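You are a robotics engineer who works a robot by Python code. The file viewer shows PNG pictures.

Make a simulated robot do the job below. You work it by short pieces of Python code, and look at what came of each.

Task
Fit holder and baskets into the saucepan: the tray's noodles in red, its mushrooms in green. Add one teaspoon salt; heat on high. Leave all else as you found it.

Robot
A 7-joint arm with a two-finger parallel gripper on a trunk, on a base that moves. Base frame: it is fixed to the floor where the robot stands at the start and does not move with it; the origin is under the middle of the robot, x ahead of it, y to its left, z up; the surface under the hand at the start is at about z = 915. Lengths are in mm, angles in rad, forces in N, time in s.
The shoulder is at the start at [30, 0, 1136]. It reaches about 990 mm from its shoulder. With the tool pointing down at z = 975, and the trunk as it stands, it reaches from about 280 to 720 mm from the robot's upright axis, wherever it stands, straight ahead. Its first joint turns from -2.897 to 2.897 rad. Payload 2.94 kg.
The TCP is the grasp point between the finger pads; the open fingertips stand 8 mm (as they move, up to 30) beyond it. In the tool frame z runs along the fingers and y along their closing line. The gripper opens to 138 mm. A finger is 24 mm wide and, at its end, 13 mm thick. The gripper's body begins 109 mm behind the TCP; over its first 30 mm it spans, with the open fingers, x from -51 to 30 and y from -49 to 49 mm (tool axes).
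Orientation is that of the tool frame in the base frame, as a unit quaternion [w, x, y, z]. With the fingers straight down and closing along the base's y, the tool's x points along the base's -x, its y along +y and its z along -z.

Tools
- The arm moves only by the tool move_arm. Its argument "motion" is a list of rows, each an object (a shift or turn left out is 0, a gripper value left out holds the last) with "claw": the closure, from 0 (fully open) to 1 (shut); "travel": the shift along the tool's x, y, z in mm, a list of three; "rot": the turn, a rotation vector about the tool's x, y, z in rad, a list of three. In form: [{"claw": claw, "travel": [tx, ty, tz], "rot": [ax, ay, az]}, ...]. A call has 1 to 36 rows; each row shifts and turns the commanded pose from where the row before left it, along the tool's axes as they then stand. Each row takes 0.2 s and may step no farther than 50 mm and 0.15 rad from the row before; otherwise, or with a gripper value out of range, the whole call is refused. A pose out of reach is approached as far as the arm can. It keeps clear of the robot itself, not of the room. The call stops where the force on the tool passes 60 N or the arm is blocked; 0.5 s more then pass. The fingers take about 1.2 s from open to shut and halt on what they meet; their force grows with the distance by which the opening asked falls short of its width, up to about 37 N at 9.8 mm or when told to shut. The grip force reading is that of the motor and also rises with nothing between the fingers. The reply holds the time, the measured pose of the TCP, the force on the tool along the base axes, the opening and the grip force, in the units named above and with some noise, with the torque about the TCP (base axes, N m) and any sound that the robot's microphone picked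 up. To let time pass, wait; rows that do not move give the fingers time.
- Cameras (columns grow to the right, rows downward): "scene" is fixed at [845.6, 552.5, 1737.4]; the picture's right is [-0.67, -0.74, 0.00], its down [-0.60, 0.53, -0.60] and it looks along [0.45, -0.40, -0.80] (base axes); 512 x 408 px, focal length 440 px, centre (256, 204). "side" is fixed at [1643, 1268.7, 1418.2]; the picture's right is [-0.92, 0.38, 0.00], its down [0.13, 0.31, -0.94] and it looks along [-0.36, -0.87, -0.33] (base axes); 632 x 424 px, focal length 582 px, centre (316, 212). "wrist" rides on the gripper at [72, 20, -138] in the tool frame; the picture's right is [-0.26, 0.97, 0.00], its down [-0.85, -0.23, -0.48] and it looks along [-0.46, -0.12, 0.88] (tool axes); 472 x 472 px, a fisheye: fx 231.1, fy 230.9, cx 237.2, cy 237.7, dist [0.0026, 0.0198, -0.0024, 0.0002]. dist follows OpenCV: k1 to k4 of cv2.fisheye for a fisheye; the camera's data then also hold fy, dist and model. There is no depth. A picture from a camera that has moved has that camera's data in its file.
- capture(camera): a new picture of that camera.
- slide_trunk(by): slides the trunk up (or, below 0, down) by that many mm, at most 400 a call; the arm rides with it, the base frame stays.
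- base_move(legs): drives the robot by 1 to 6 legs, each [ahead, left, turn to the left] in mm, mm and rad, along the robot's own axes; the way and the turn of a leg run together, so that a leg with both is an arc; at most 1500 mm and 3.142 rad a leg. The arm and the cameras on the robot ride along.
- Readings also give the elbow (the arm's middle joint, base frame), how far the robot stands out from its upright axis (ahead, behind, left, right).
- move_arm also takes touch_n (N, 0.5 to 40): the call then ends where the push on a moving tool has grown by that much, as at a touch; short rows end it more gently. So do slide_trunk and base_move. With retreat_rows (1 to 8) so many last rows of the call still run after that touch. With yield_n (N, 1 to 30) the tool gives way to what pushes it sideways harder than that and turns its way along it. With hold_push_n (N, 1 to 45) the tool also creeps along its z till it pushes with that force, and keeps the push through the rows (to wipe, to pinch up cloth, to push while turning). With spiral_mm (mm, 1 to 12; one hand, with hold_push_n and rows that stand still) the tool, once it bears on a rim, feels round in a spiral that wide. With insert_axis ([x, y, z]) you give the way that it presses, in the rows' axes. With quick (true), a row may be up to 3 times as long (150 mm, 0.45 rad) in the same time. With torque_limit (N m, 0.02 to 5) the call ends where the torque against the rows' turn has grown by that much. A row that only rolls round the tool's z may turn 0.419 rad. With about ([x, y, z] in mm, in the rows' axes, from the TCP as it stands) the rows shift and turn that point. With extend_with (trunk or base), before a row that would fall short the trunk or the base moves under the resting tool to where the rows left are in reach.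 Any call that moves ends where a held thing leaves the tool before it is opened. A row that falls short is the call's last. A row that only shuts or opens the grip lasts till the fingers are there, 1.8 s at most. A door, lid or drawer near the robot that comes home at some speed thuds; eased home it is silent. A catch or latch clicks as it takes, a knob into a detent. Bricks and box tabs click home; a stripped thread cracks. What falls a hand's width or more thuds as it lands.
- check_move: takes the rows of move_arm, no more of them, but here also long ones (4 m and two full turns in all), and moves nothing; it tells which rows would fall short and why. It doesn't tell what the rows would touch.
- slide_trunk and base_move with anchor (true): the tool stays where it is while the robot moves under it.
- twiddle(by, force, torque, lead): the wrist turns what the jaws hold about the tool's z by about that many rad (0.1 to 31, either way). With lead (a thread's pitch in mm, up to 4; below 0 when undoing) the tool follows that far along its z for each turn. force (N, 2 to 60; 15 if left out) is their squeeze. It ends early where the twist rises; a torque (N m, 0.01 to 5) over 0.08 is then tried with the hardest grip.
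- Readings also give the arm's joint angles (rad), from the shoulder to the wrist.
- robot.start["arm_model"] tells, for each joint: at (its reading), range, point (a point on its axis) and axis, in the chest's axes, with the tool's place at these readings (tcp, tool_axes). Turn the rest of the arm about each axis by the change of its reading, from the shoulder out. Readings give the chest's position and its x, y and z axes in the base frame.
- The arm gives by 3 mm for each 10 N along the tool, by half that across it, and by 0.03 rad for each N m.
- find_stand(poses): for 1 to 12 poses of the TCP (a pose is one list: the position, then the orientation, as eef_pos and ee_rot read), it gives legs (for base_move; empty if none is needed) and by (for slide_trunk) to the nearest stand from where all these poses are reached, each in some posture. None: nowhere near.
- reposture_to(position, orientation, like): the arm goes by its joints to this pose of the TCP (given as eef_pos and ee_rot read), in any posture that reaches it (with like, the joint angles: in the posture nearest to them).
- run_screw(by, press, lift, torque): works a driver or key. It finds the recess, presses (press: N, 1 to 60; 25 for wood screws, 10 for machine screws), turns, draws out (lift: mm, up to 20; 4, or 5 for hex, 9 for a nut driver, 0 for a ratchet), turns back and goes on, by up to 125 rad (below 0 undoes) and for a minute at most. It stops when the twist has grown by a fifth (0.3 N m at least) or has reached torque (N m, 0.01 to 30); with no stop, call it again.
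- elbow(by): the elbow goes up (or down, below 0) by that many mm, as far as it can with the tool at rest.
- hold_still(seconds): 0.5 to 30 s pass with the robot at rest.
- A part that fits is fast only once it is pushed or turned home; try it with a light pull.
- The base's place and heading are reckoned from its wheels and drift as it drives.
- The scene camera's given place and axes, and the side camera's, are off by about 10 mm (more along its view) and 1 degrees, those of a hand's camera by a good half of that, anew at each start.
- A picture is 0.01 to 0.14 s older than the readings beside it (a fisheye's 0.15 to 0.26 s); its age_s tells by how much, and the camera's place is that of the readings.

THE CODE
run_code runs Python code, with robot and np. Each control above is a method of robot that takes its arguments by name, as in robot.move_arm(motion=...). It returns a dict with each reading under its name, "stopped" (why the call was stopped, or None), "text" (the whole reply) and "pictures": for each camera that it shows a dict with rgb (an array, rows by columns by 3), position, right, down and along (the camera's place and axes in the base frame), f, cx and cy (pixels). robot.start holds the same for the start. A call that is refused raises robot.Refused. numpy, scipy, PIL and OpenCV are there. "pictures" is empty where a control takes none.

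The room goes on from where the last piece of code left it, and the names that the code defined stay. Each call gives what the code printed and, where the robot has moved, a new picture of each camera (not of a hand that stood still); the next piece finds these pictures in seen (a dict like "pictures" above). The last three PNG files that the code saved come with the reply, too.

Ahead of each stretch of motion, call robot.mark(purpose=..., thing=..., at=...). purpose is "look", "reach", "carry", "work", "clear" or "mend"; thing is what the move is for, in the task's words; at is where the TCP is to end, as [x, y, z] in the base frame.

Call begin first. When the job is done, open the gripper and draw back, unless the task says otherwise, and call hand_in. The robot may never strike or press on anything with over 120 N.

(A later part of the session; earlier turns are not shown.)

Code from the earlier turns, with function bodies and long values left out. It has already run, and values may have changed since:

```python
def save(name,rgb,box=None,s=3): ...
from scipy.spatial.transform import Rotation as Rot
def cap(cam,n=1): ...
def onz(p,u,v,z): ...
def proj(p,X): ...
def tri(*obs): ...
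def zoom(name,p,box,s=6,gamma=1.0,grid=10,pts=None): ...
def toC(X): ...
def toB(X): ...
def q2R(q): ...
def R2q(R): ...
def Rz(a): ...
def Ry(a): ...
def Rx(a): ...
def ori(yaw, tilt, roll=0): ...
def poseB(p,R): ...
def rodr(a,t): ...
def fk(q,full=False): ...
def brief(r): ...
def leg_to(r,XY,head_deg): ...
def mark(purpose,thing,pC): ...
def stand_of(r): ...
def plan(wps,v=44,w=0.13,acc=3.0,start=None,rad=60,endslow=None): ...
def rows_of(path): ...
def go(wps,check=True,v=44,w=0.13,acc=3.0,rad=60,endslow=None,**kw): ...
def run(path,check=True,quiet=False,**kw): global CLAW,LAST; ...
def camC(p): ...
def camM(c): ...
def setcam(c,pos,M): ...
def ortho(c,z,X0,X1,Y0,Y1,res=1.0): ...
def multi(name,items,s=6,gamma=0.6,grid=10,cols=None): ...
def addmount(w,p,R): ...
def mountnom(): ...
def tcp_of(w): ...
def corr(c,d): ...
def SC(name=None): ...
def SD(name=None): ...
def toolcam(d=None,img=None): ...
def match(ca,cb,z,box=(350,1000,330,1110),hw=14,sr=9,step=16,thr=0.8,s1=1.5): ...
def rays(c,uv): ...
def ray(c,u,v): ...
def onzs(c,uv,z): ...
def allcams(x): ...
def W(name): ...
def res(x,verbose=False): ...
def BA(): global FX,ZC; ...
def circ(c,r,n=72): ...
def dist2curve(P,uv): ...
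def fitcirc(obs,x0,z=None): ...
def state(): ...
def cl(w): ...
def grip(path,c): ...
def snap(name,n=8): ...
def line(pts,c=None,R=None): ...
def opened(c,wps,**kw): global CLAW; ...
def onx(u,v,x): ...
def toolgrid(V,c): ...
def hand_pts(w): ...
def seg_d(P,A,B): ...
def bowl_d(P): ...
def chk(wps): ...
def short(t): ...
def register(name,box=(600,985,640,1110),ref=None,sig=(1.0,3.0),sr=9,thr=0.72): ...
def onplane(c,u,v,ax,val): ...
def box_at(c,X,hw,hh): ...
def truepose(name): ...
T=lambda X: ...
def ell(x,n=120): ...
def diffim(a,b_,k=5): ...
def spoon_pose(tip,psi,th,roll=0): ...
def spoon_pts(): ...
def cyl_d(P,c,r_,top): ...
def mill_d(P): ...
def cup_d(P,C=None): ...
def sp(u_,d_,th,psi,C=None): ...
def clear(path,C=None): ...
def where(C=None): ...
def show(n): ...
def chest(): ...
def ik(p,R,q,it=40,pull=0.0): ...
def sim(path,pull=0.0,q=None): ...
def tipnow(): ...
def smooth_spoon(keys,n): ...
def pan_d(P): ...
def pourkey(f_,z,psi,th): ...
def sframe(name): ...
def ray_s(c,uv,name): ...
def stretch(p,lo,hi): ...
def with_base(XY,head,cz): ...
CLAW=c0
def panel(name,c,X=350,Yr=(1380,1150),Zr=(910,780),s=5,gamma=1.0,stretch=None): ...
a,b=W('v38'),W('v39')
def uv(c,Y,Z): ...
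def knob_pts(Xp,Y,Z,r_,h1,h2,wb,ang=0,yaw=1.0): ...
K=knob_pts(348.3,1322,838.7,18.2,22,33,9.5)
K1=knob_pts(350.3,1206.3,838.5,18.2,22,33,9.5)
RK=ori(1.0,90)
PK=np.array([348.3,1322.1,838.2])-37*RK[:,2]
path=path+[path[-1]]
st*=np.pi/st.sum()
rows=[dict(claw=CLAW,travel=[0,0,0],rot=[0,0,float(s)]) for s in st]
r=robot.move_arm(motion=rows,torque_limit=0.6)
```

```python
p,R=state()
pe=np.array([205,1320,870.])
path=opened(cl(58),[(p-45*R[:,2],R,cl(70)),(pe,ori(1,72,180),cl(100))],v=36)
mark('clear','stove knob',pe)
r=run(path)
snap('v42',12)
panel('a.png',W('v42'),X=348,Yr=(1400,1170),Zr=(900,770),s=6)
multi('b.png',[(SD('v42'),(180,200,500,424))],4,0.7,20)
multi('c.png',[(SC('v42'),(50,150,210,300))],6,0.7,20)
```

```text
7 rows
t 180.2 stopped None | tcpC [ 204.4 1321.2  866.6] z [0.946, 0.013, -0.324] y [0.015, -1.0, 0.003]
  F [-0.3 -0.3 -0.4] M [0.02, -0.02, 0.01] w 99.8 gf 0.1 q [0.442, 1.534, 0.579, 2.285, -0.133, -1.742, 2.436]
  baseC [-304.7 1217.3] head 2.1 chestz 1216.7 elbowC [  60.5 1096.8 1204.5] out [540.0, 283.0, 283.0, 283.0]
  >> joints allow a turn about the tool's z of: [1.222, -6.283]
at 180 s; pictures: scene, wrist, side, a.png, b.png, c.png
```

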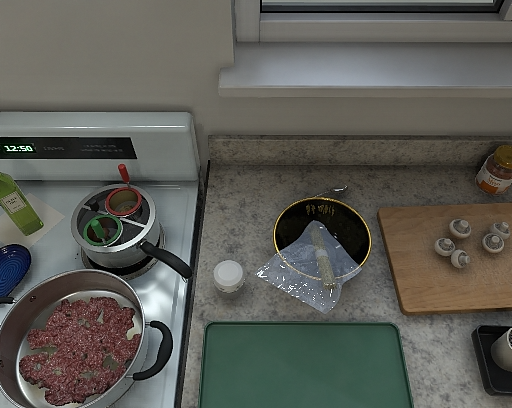

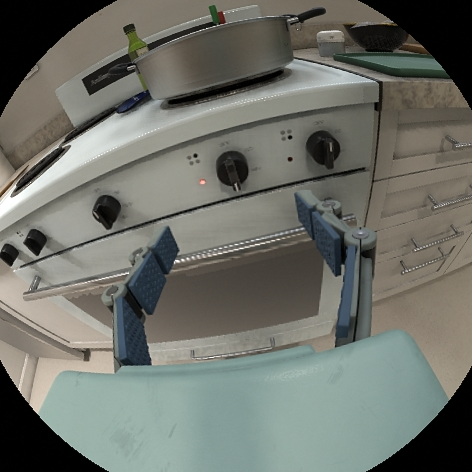

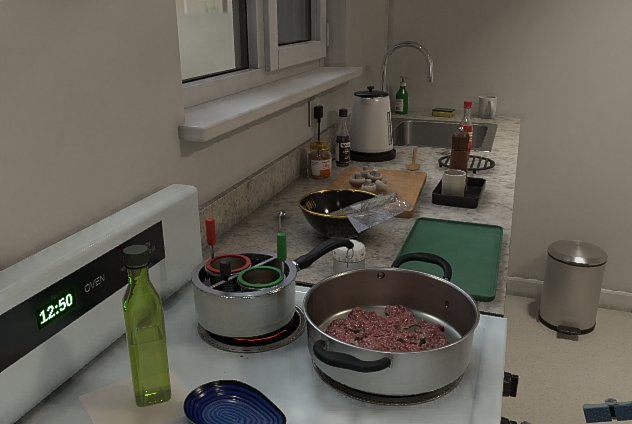

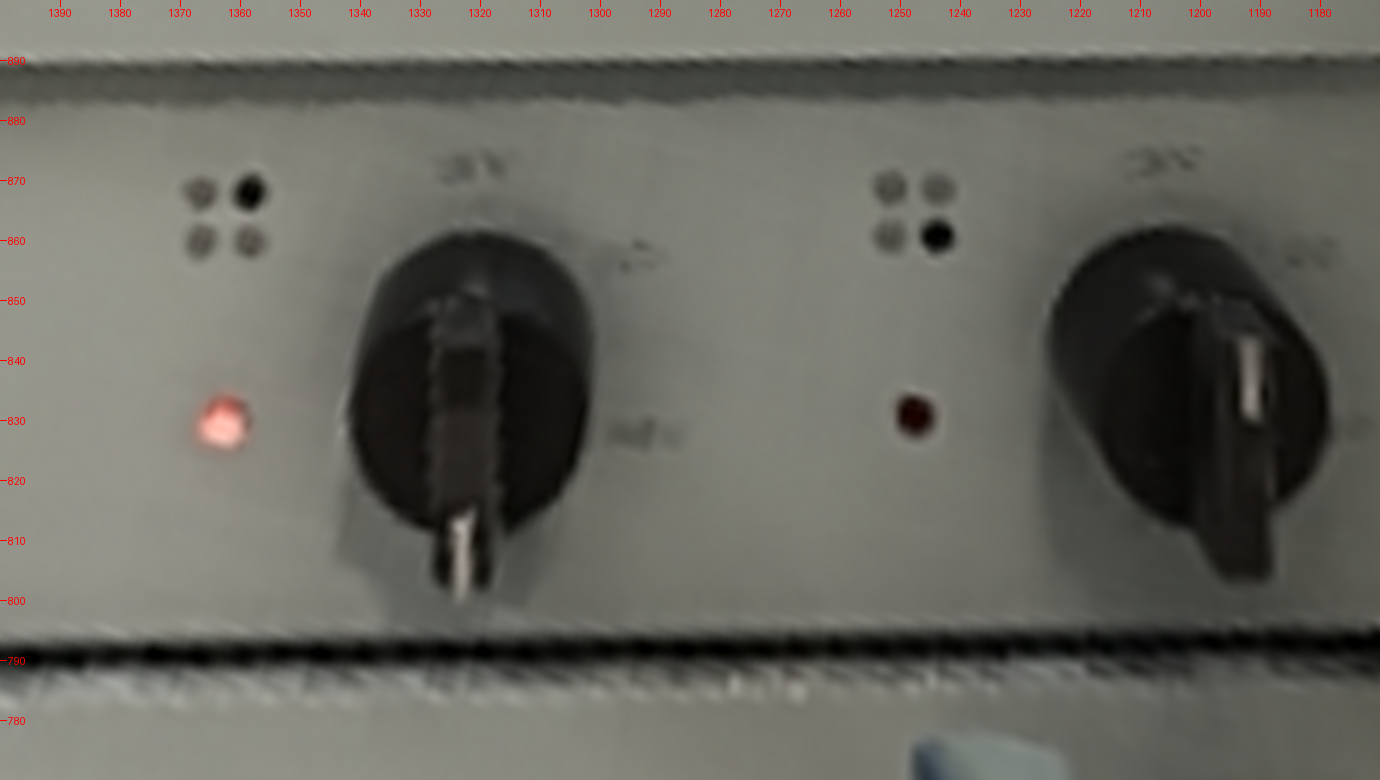

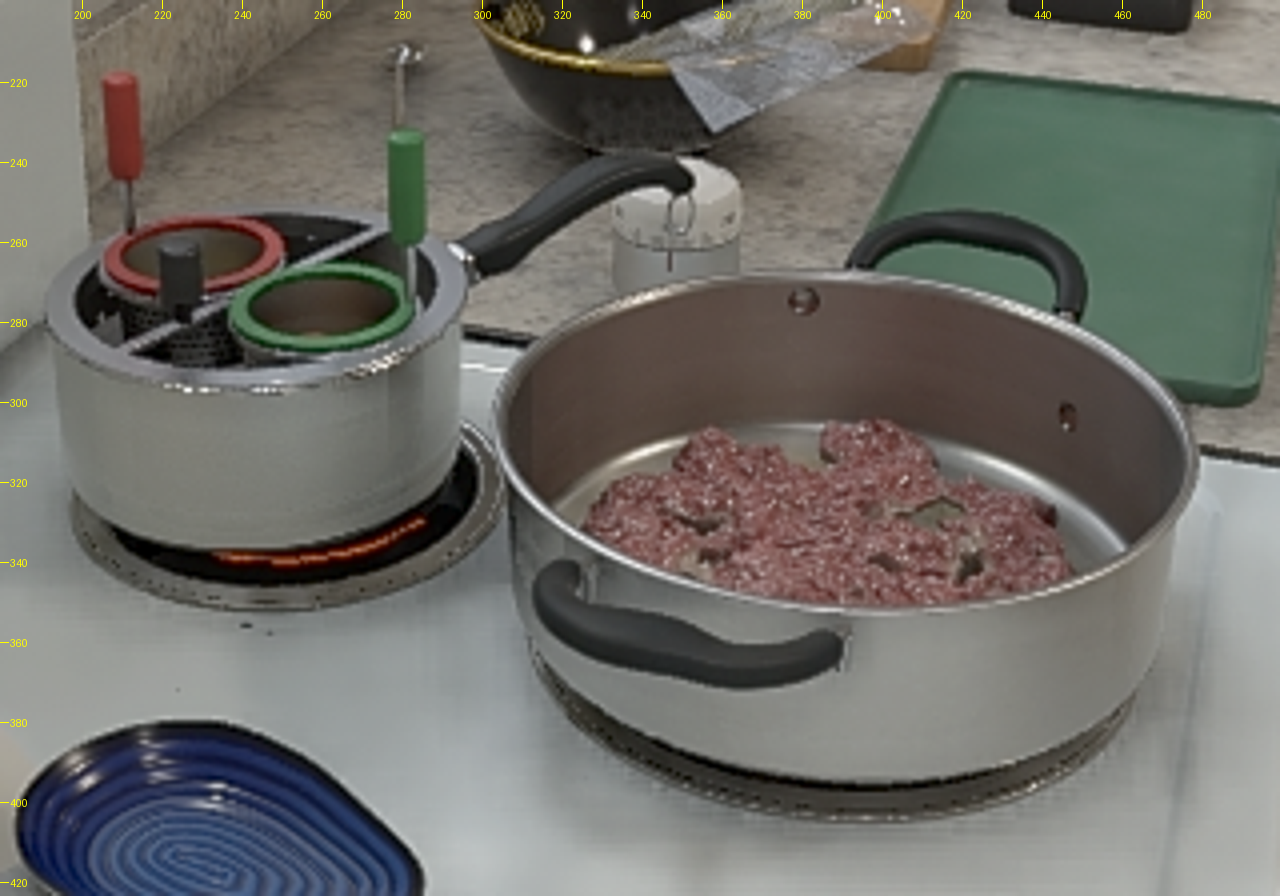

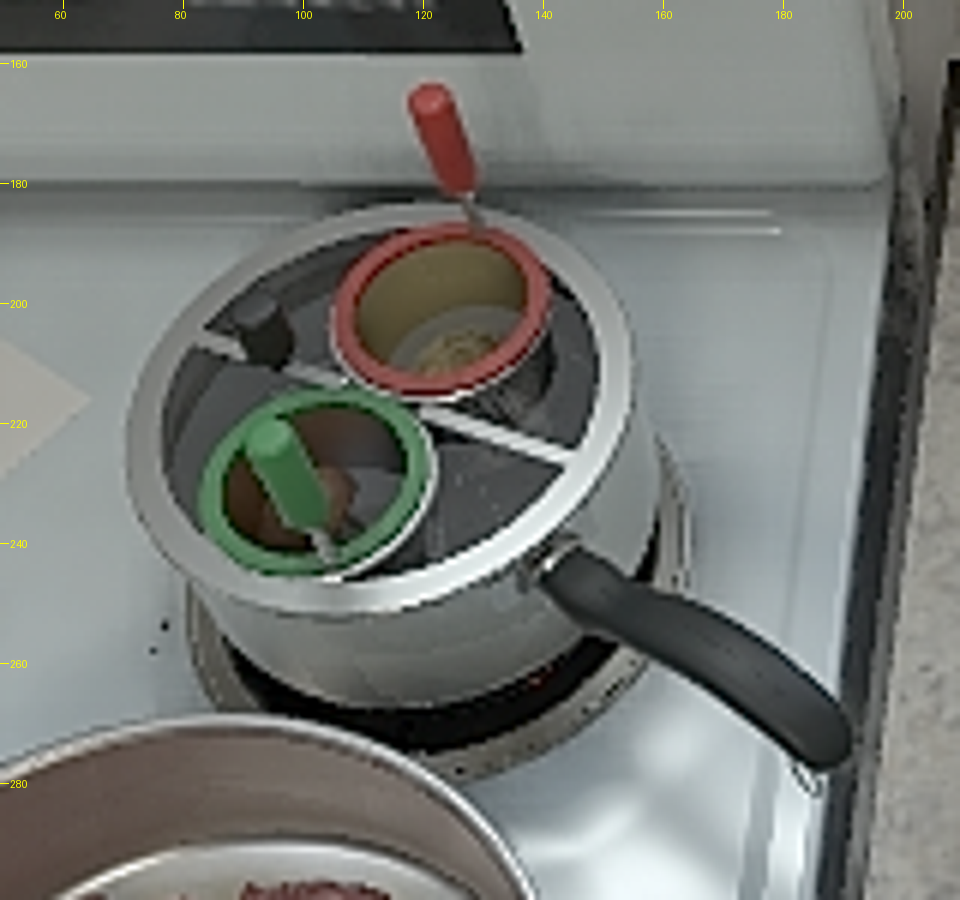

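```python
s0=robot.start['pictures']
multi('a.png',[(s0['scene'],(0,110,512,408)),(SC('v42'),(0,110,512,408))],2.2,0.7,50,cols=1)
multi('b.png',[(s0['side'],(100,80,560,424)),(SD('v42'),(100,80,560,424))],2,0.7,50)
```

```text
at 180 s; pictures: a.png, b.png
```

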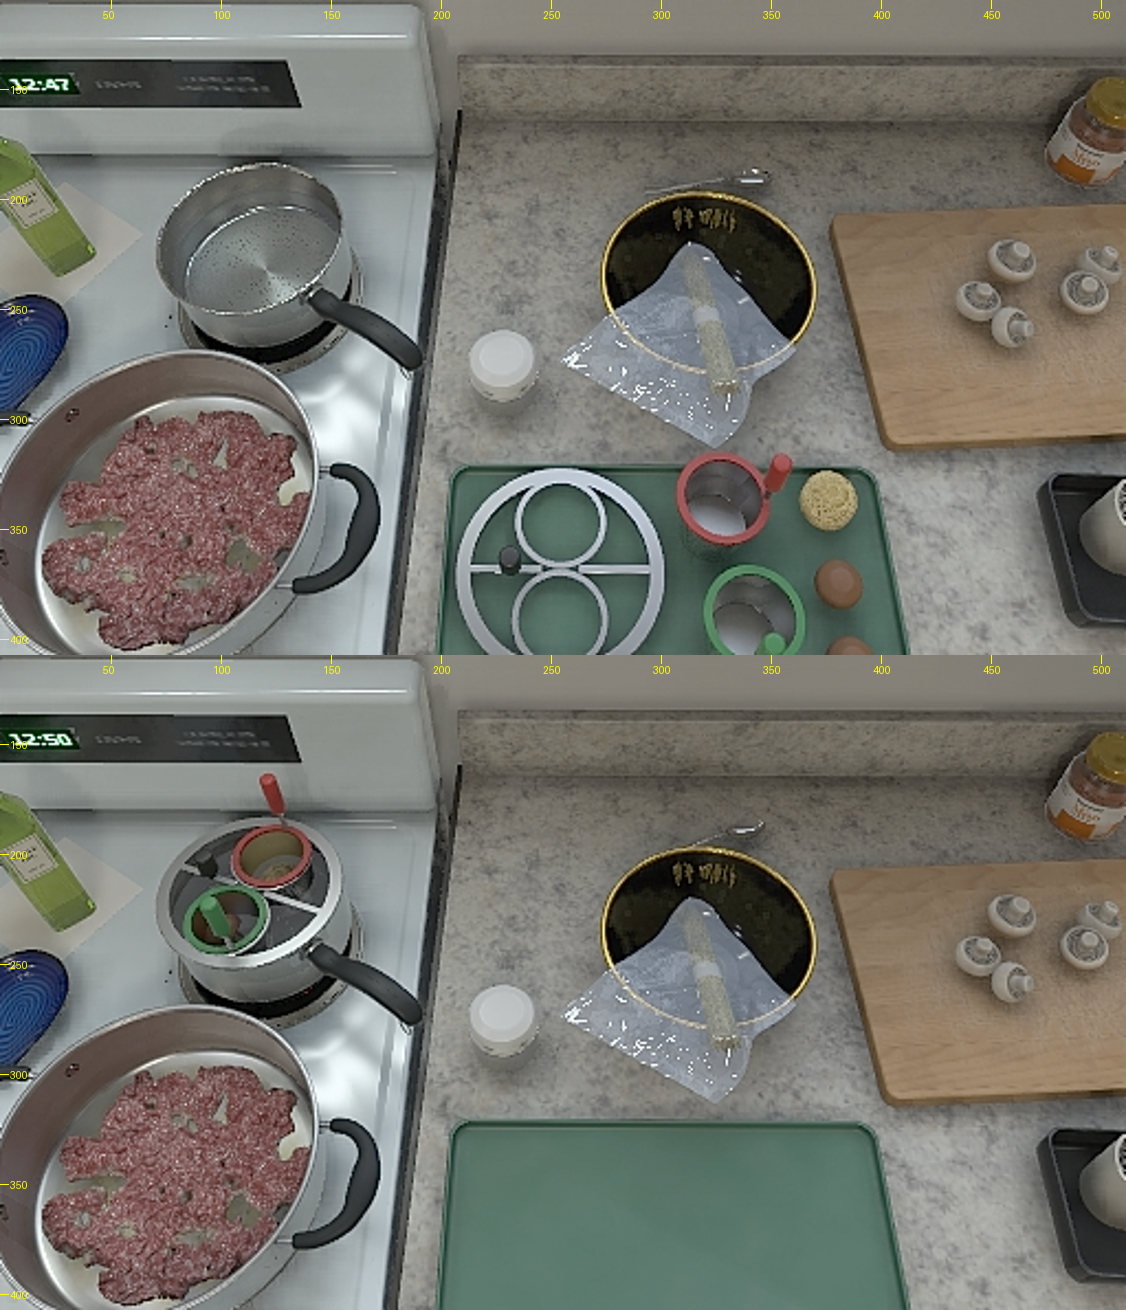

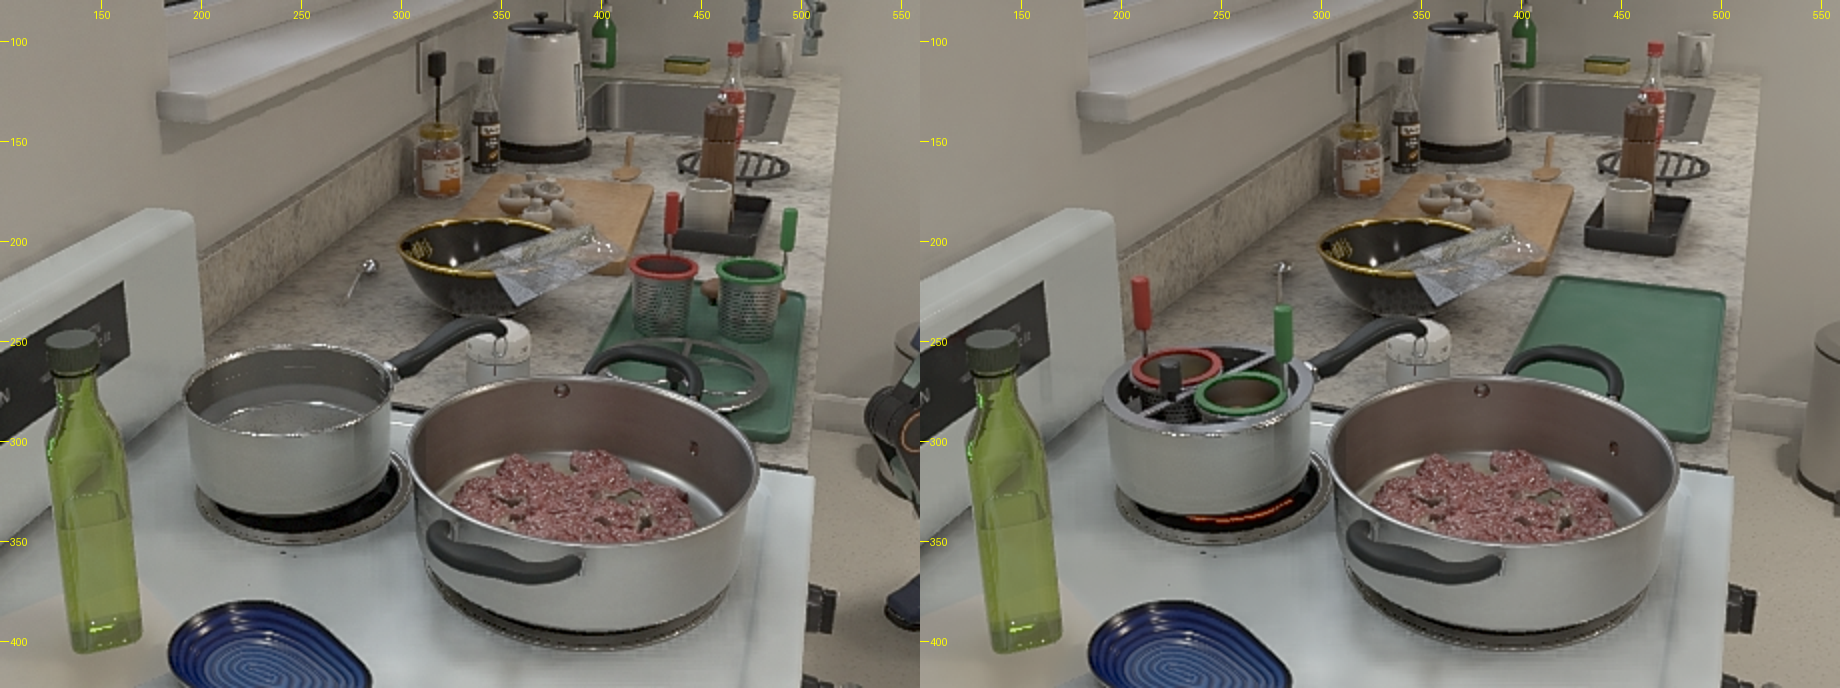

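```python
multi('a.png',[(s0['scene'],(285,170,360,210)),(SC('v42'),(285,170,360,210)),(s0['side'],(245,200,320,240)),(SD('v42'),(245,200,320,240))],10,0.6,10,cols=2)
```

```text
at 180 s; pictures: a.png
```

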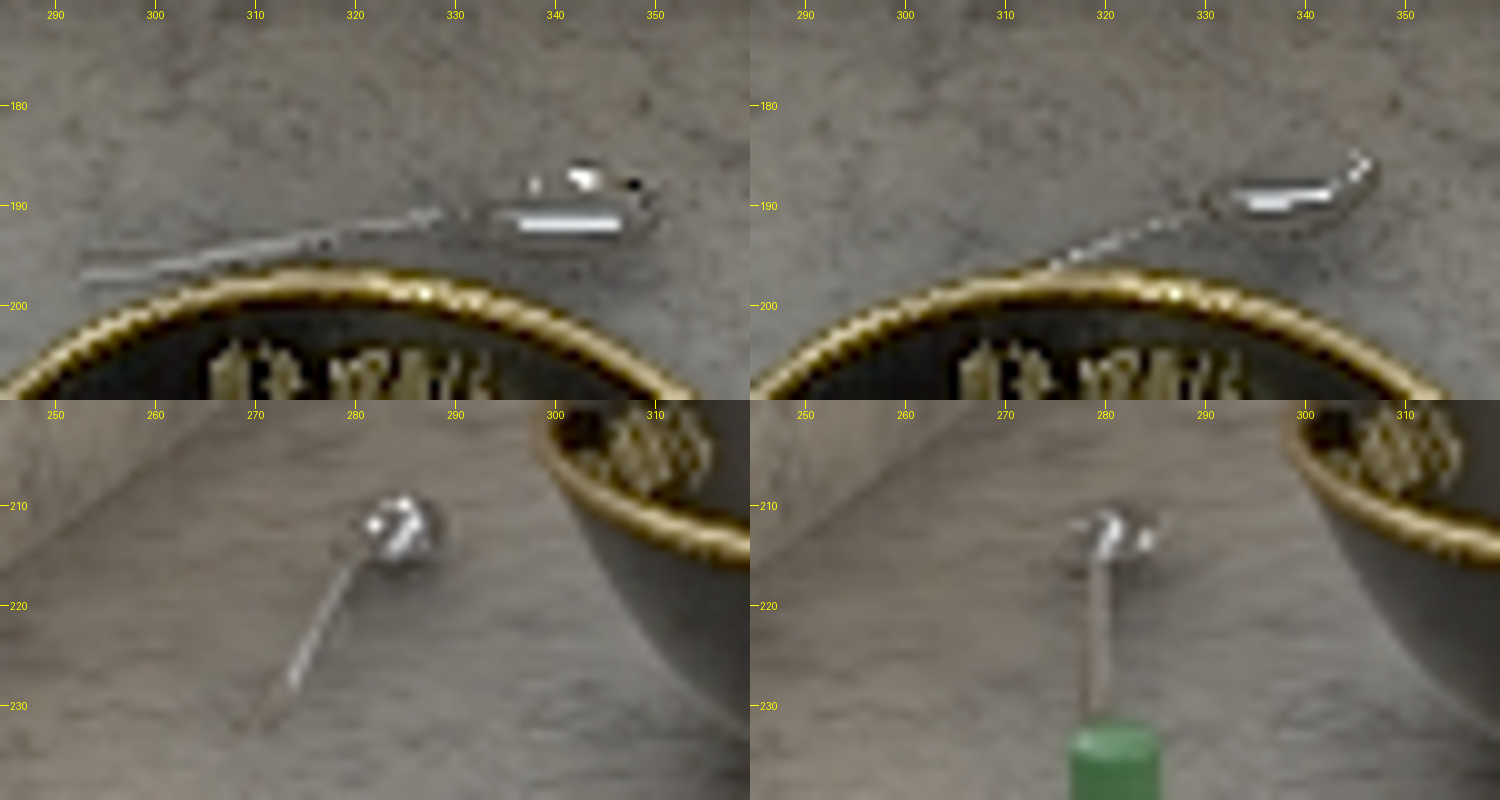

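Request:
hand_in()

```text
Handed in.
```

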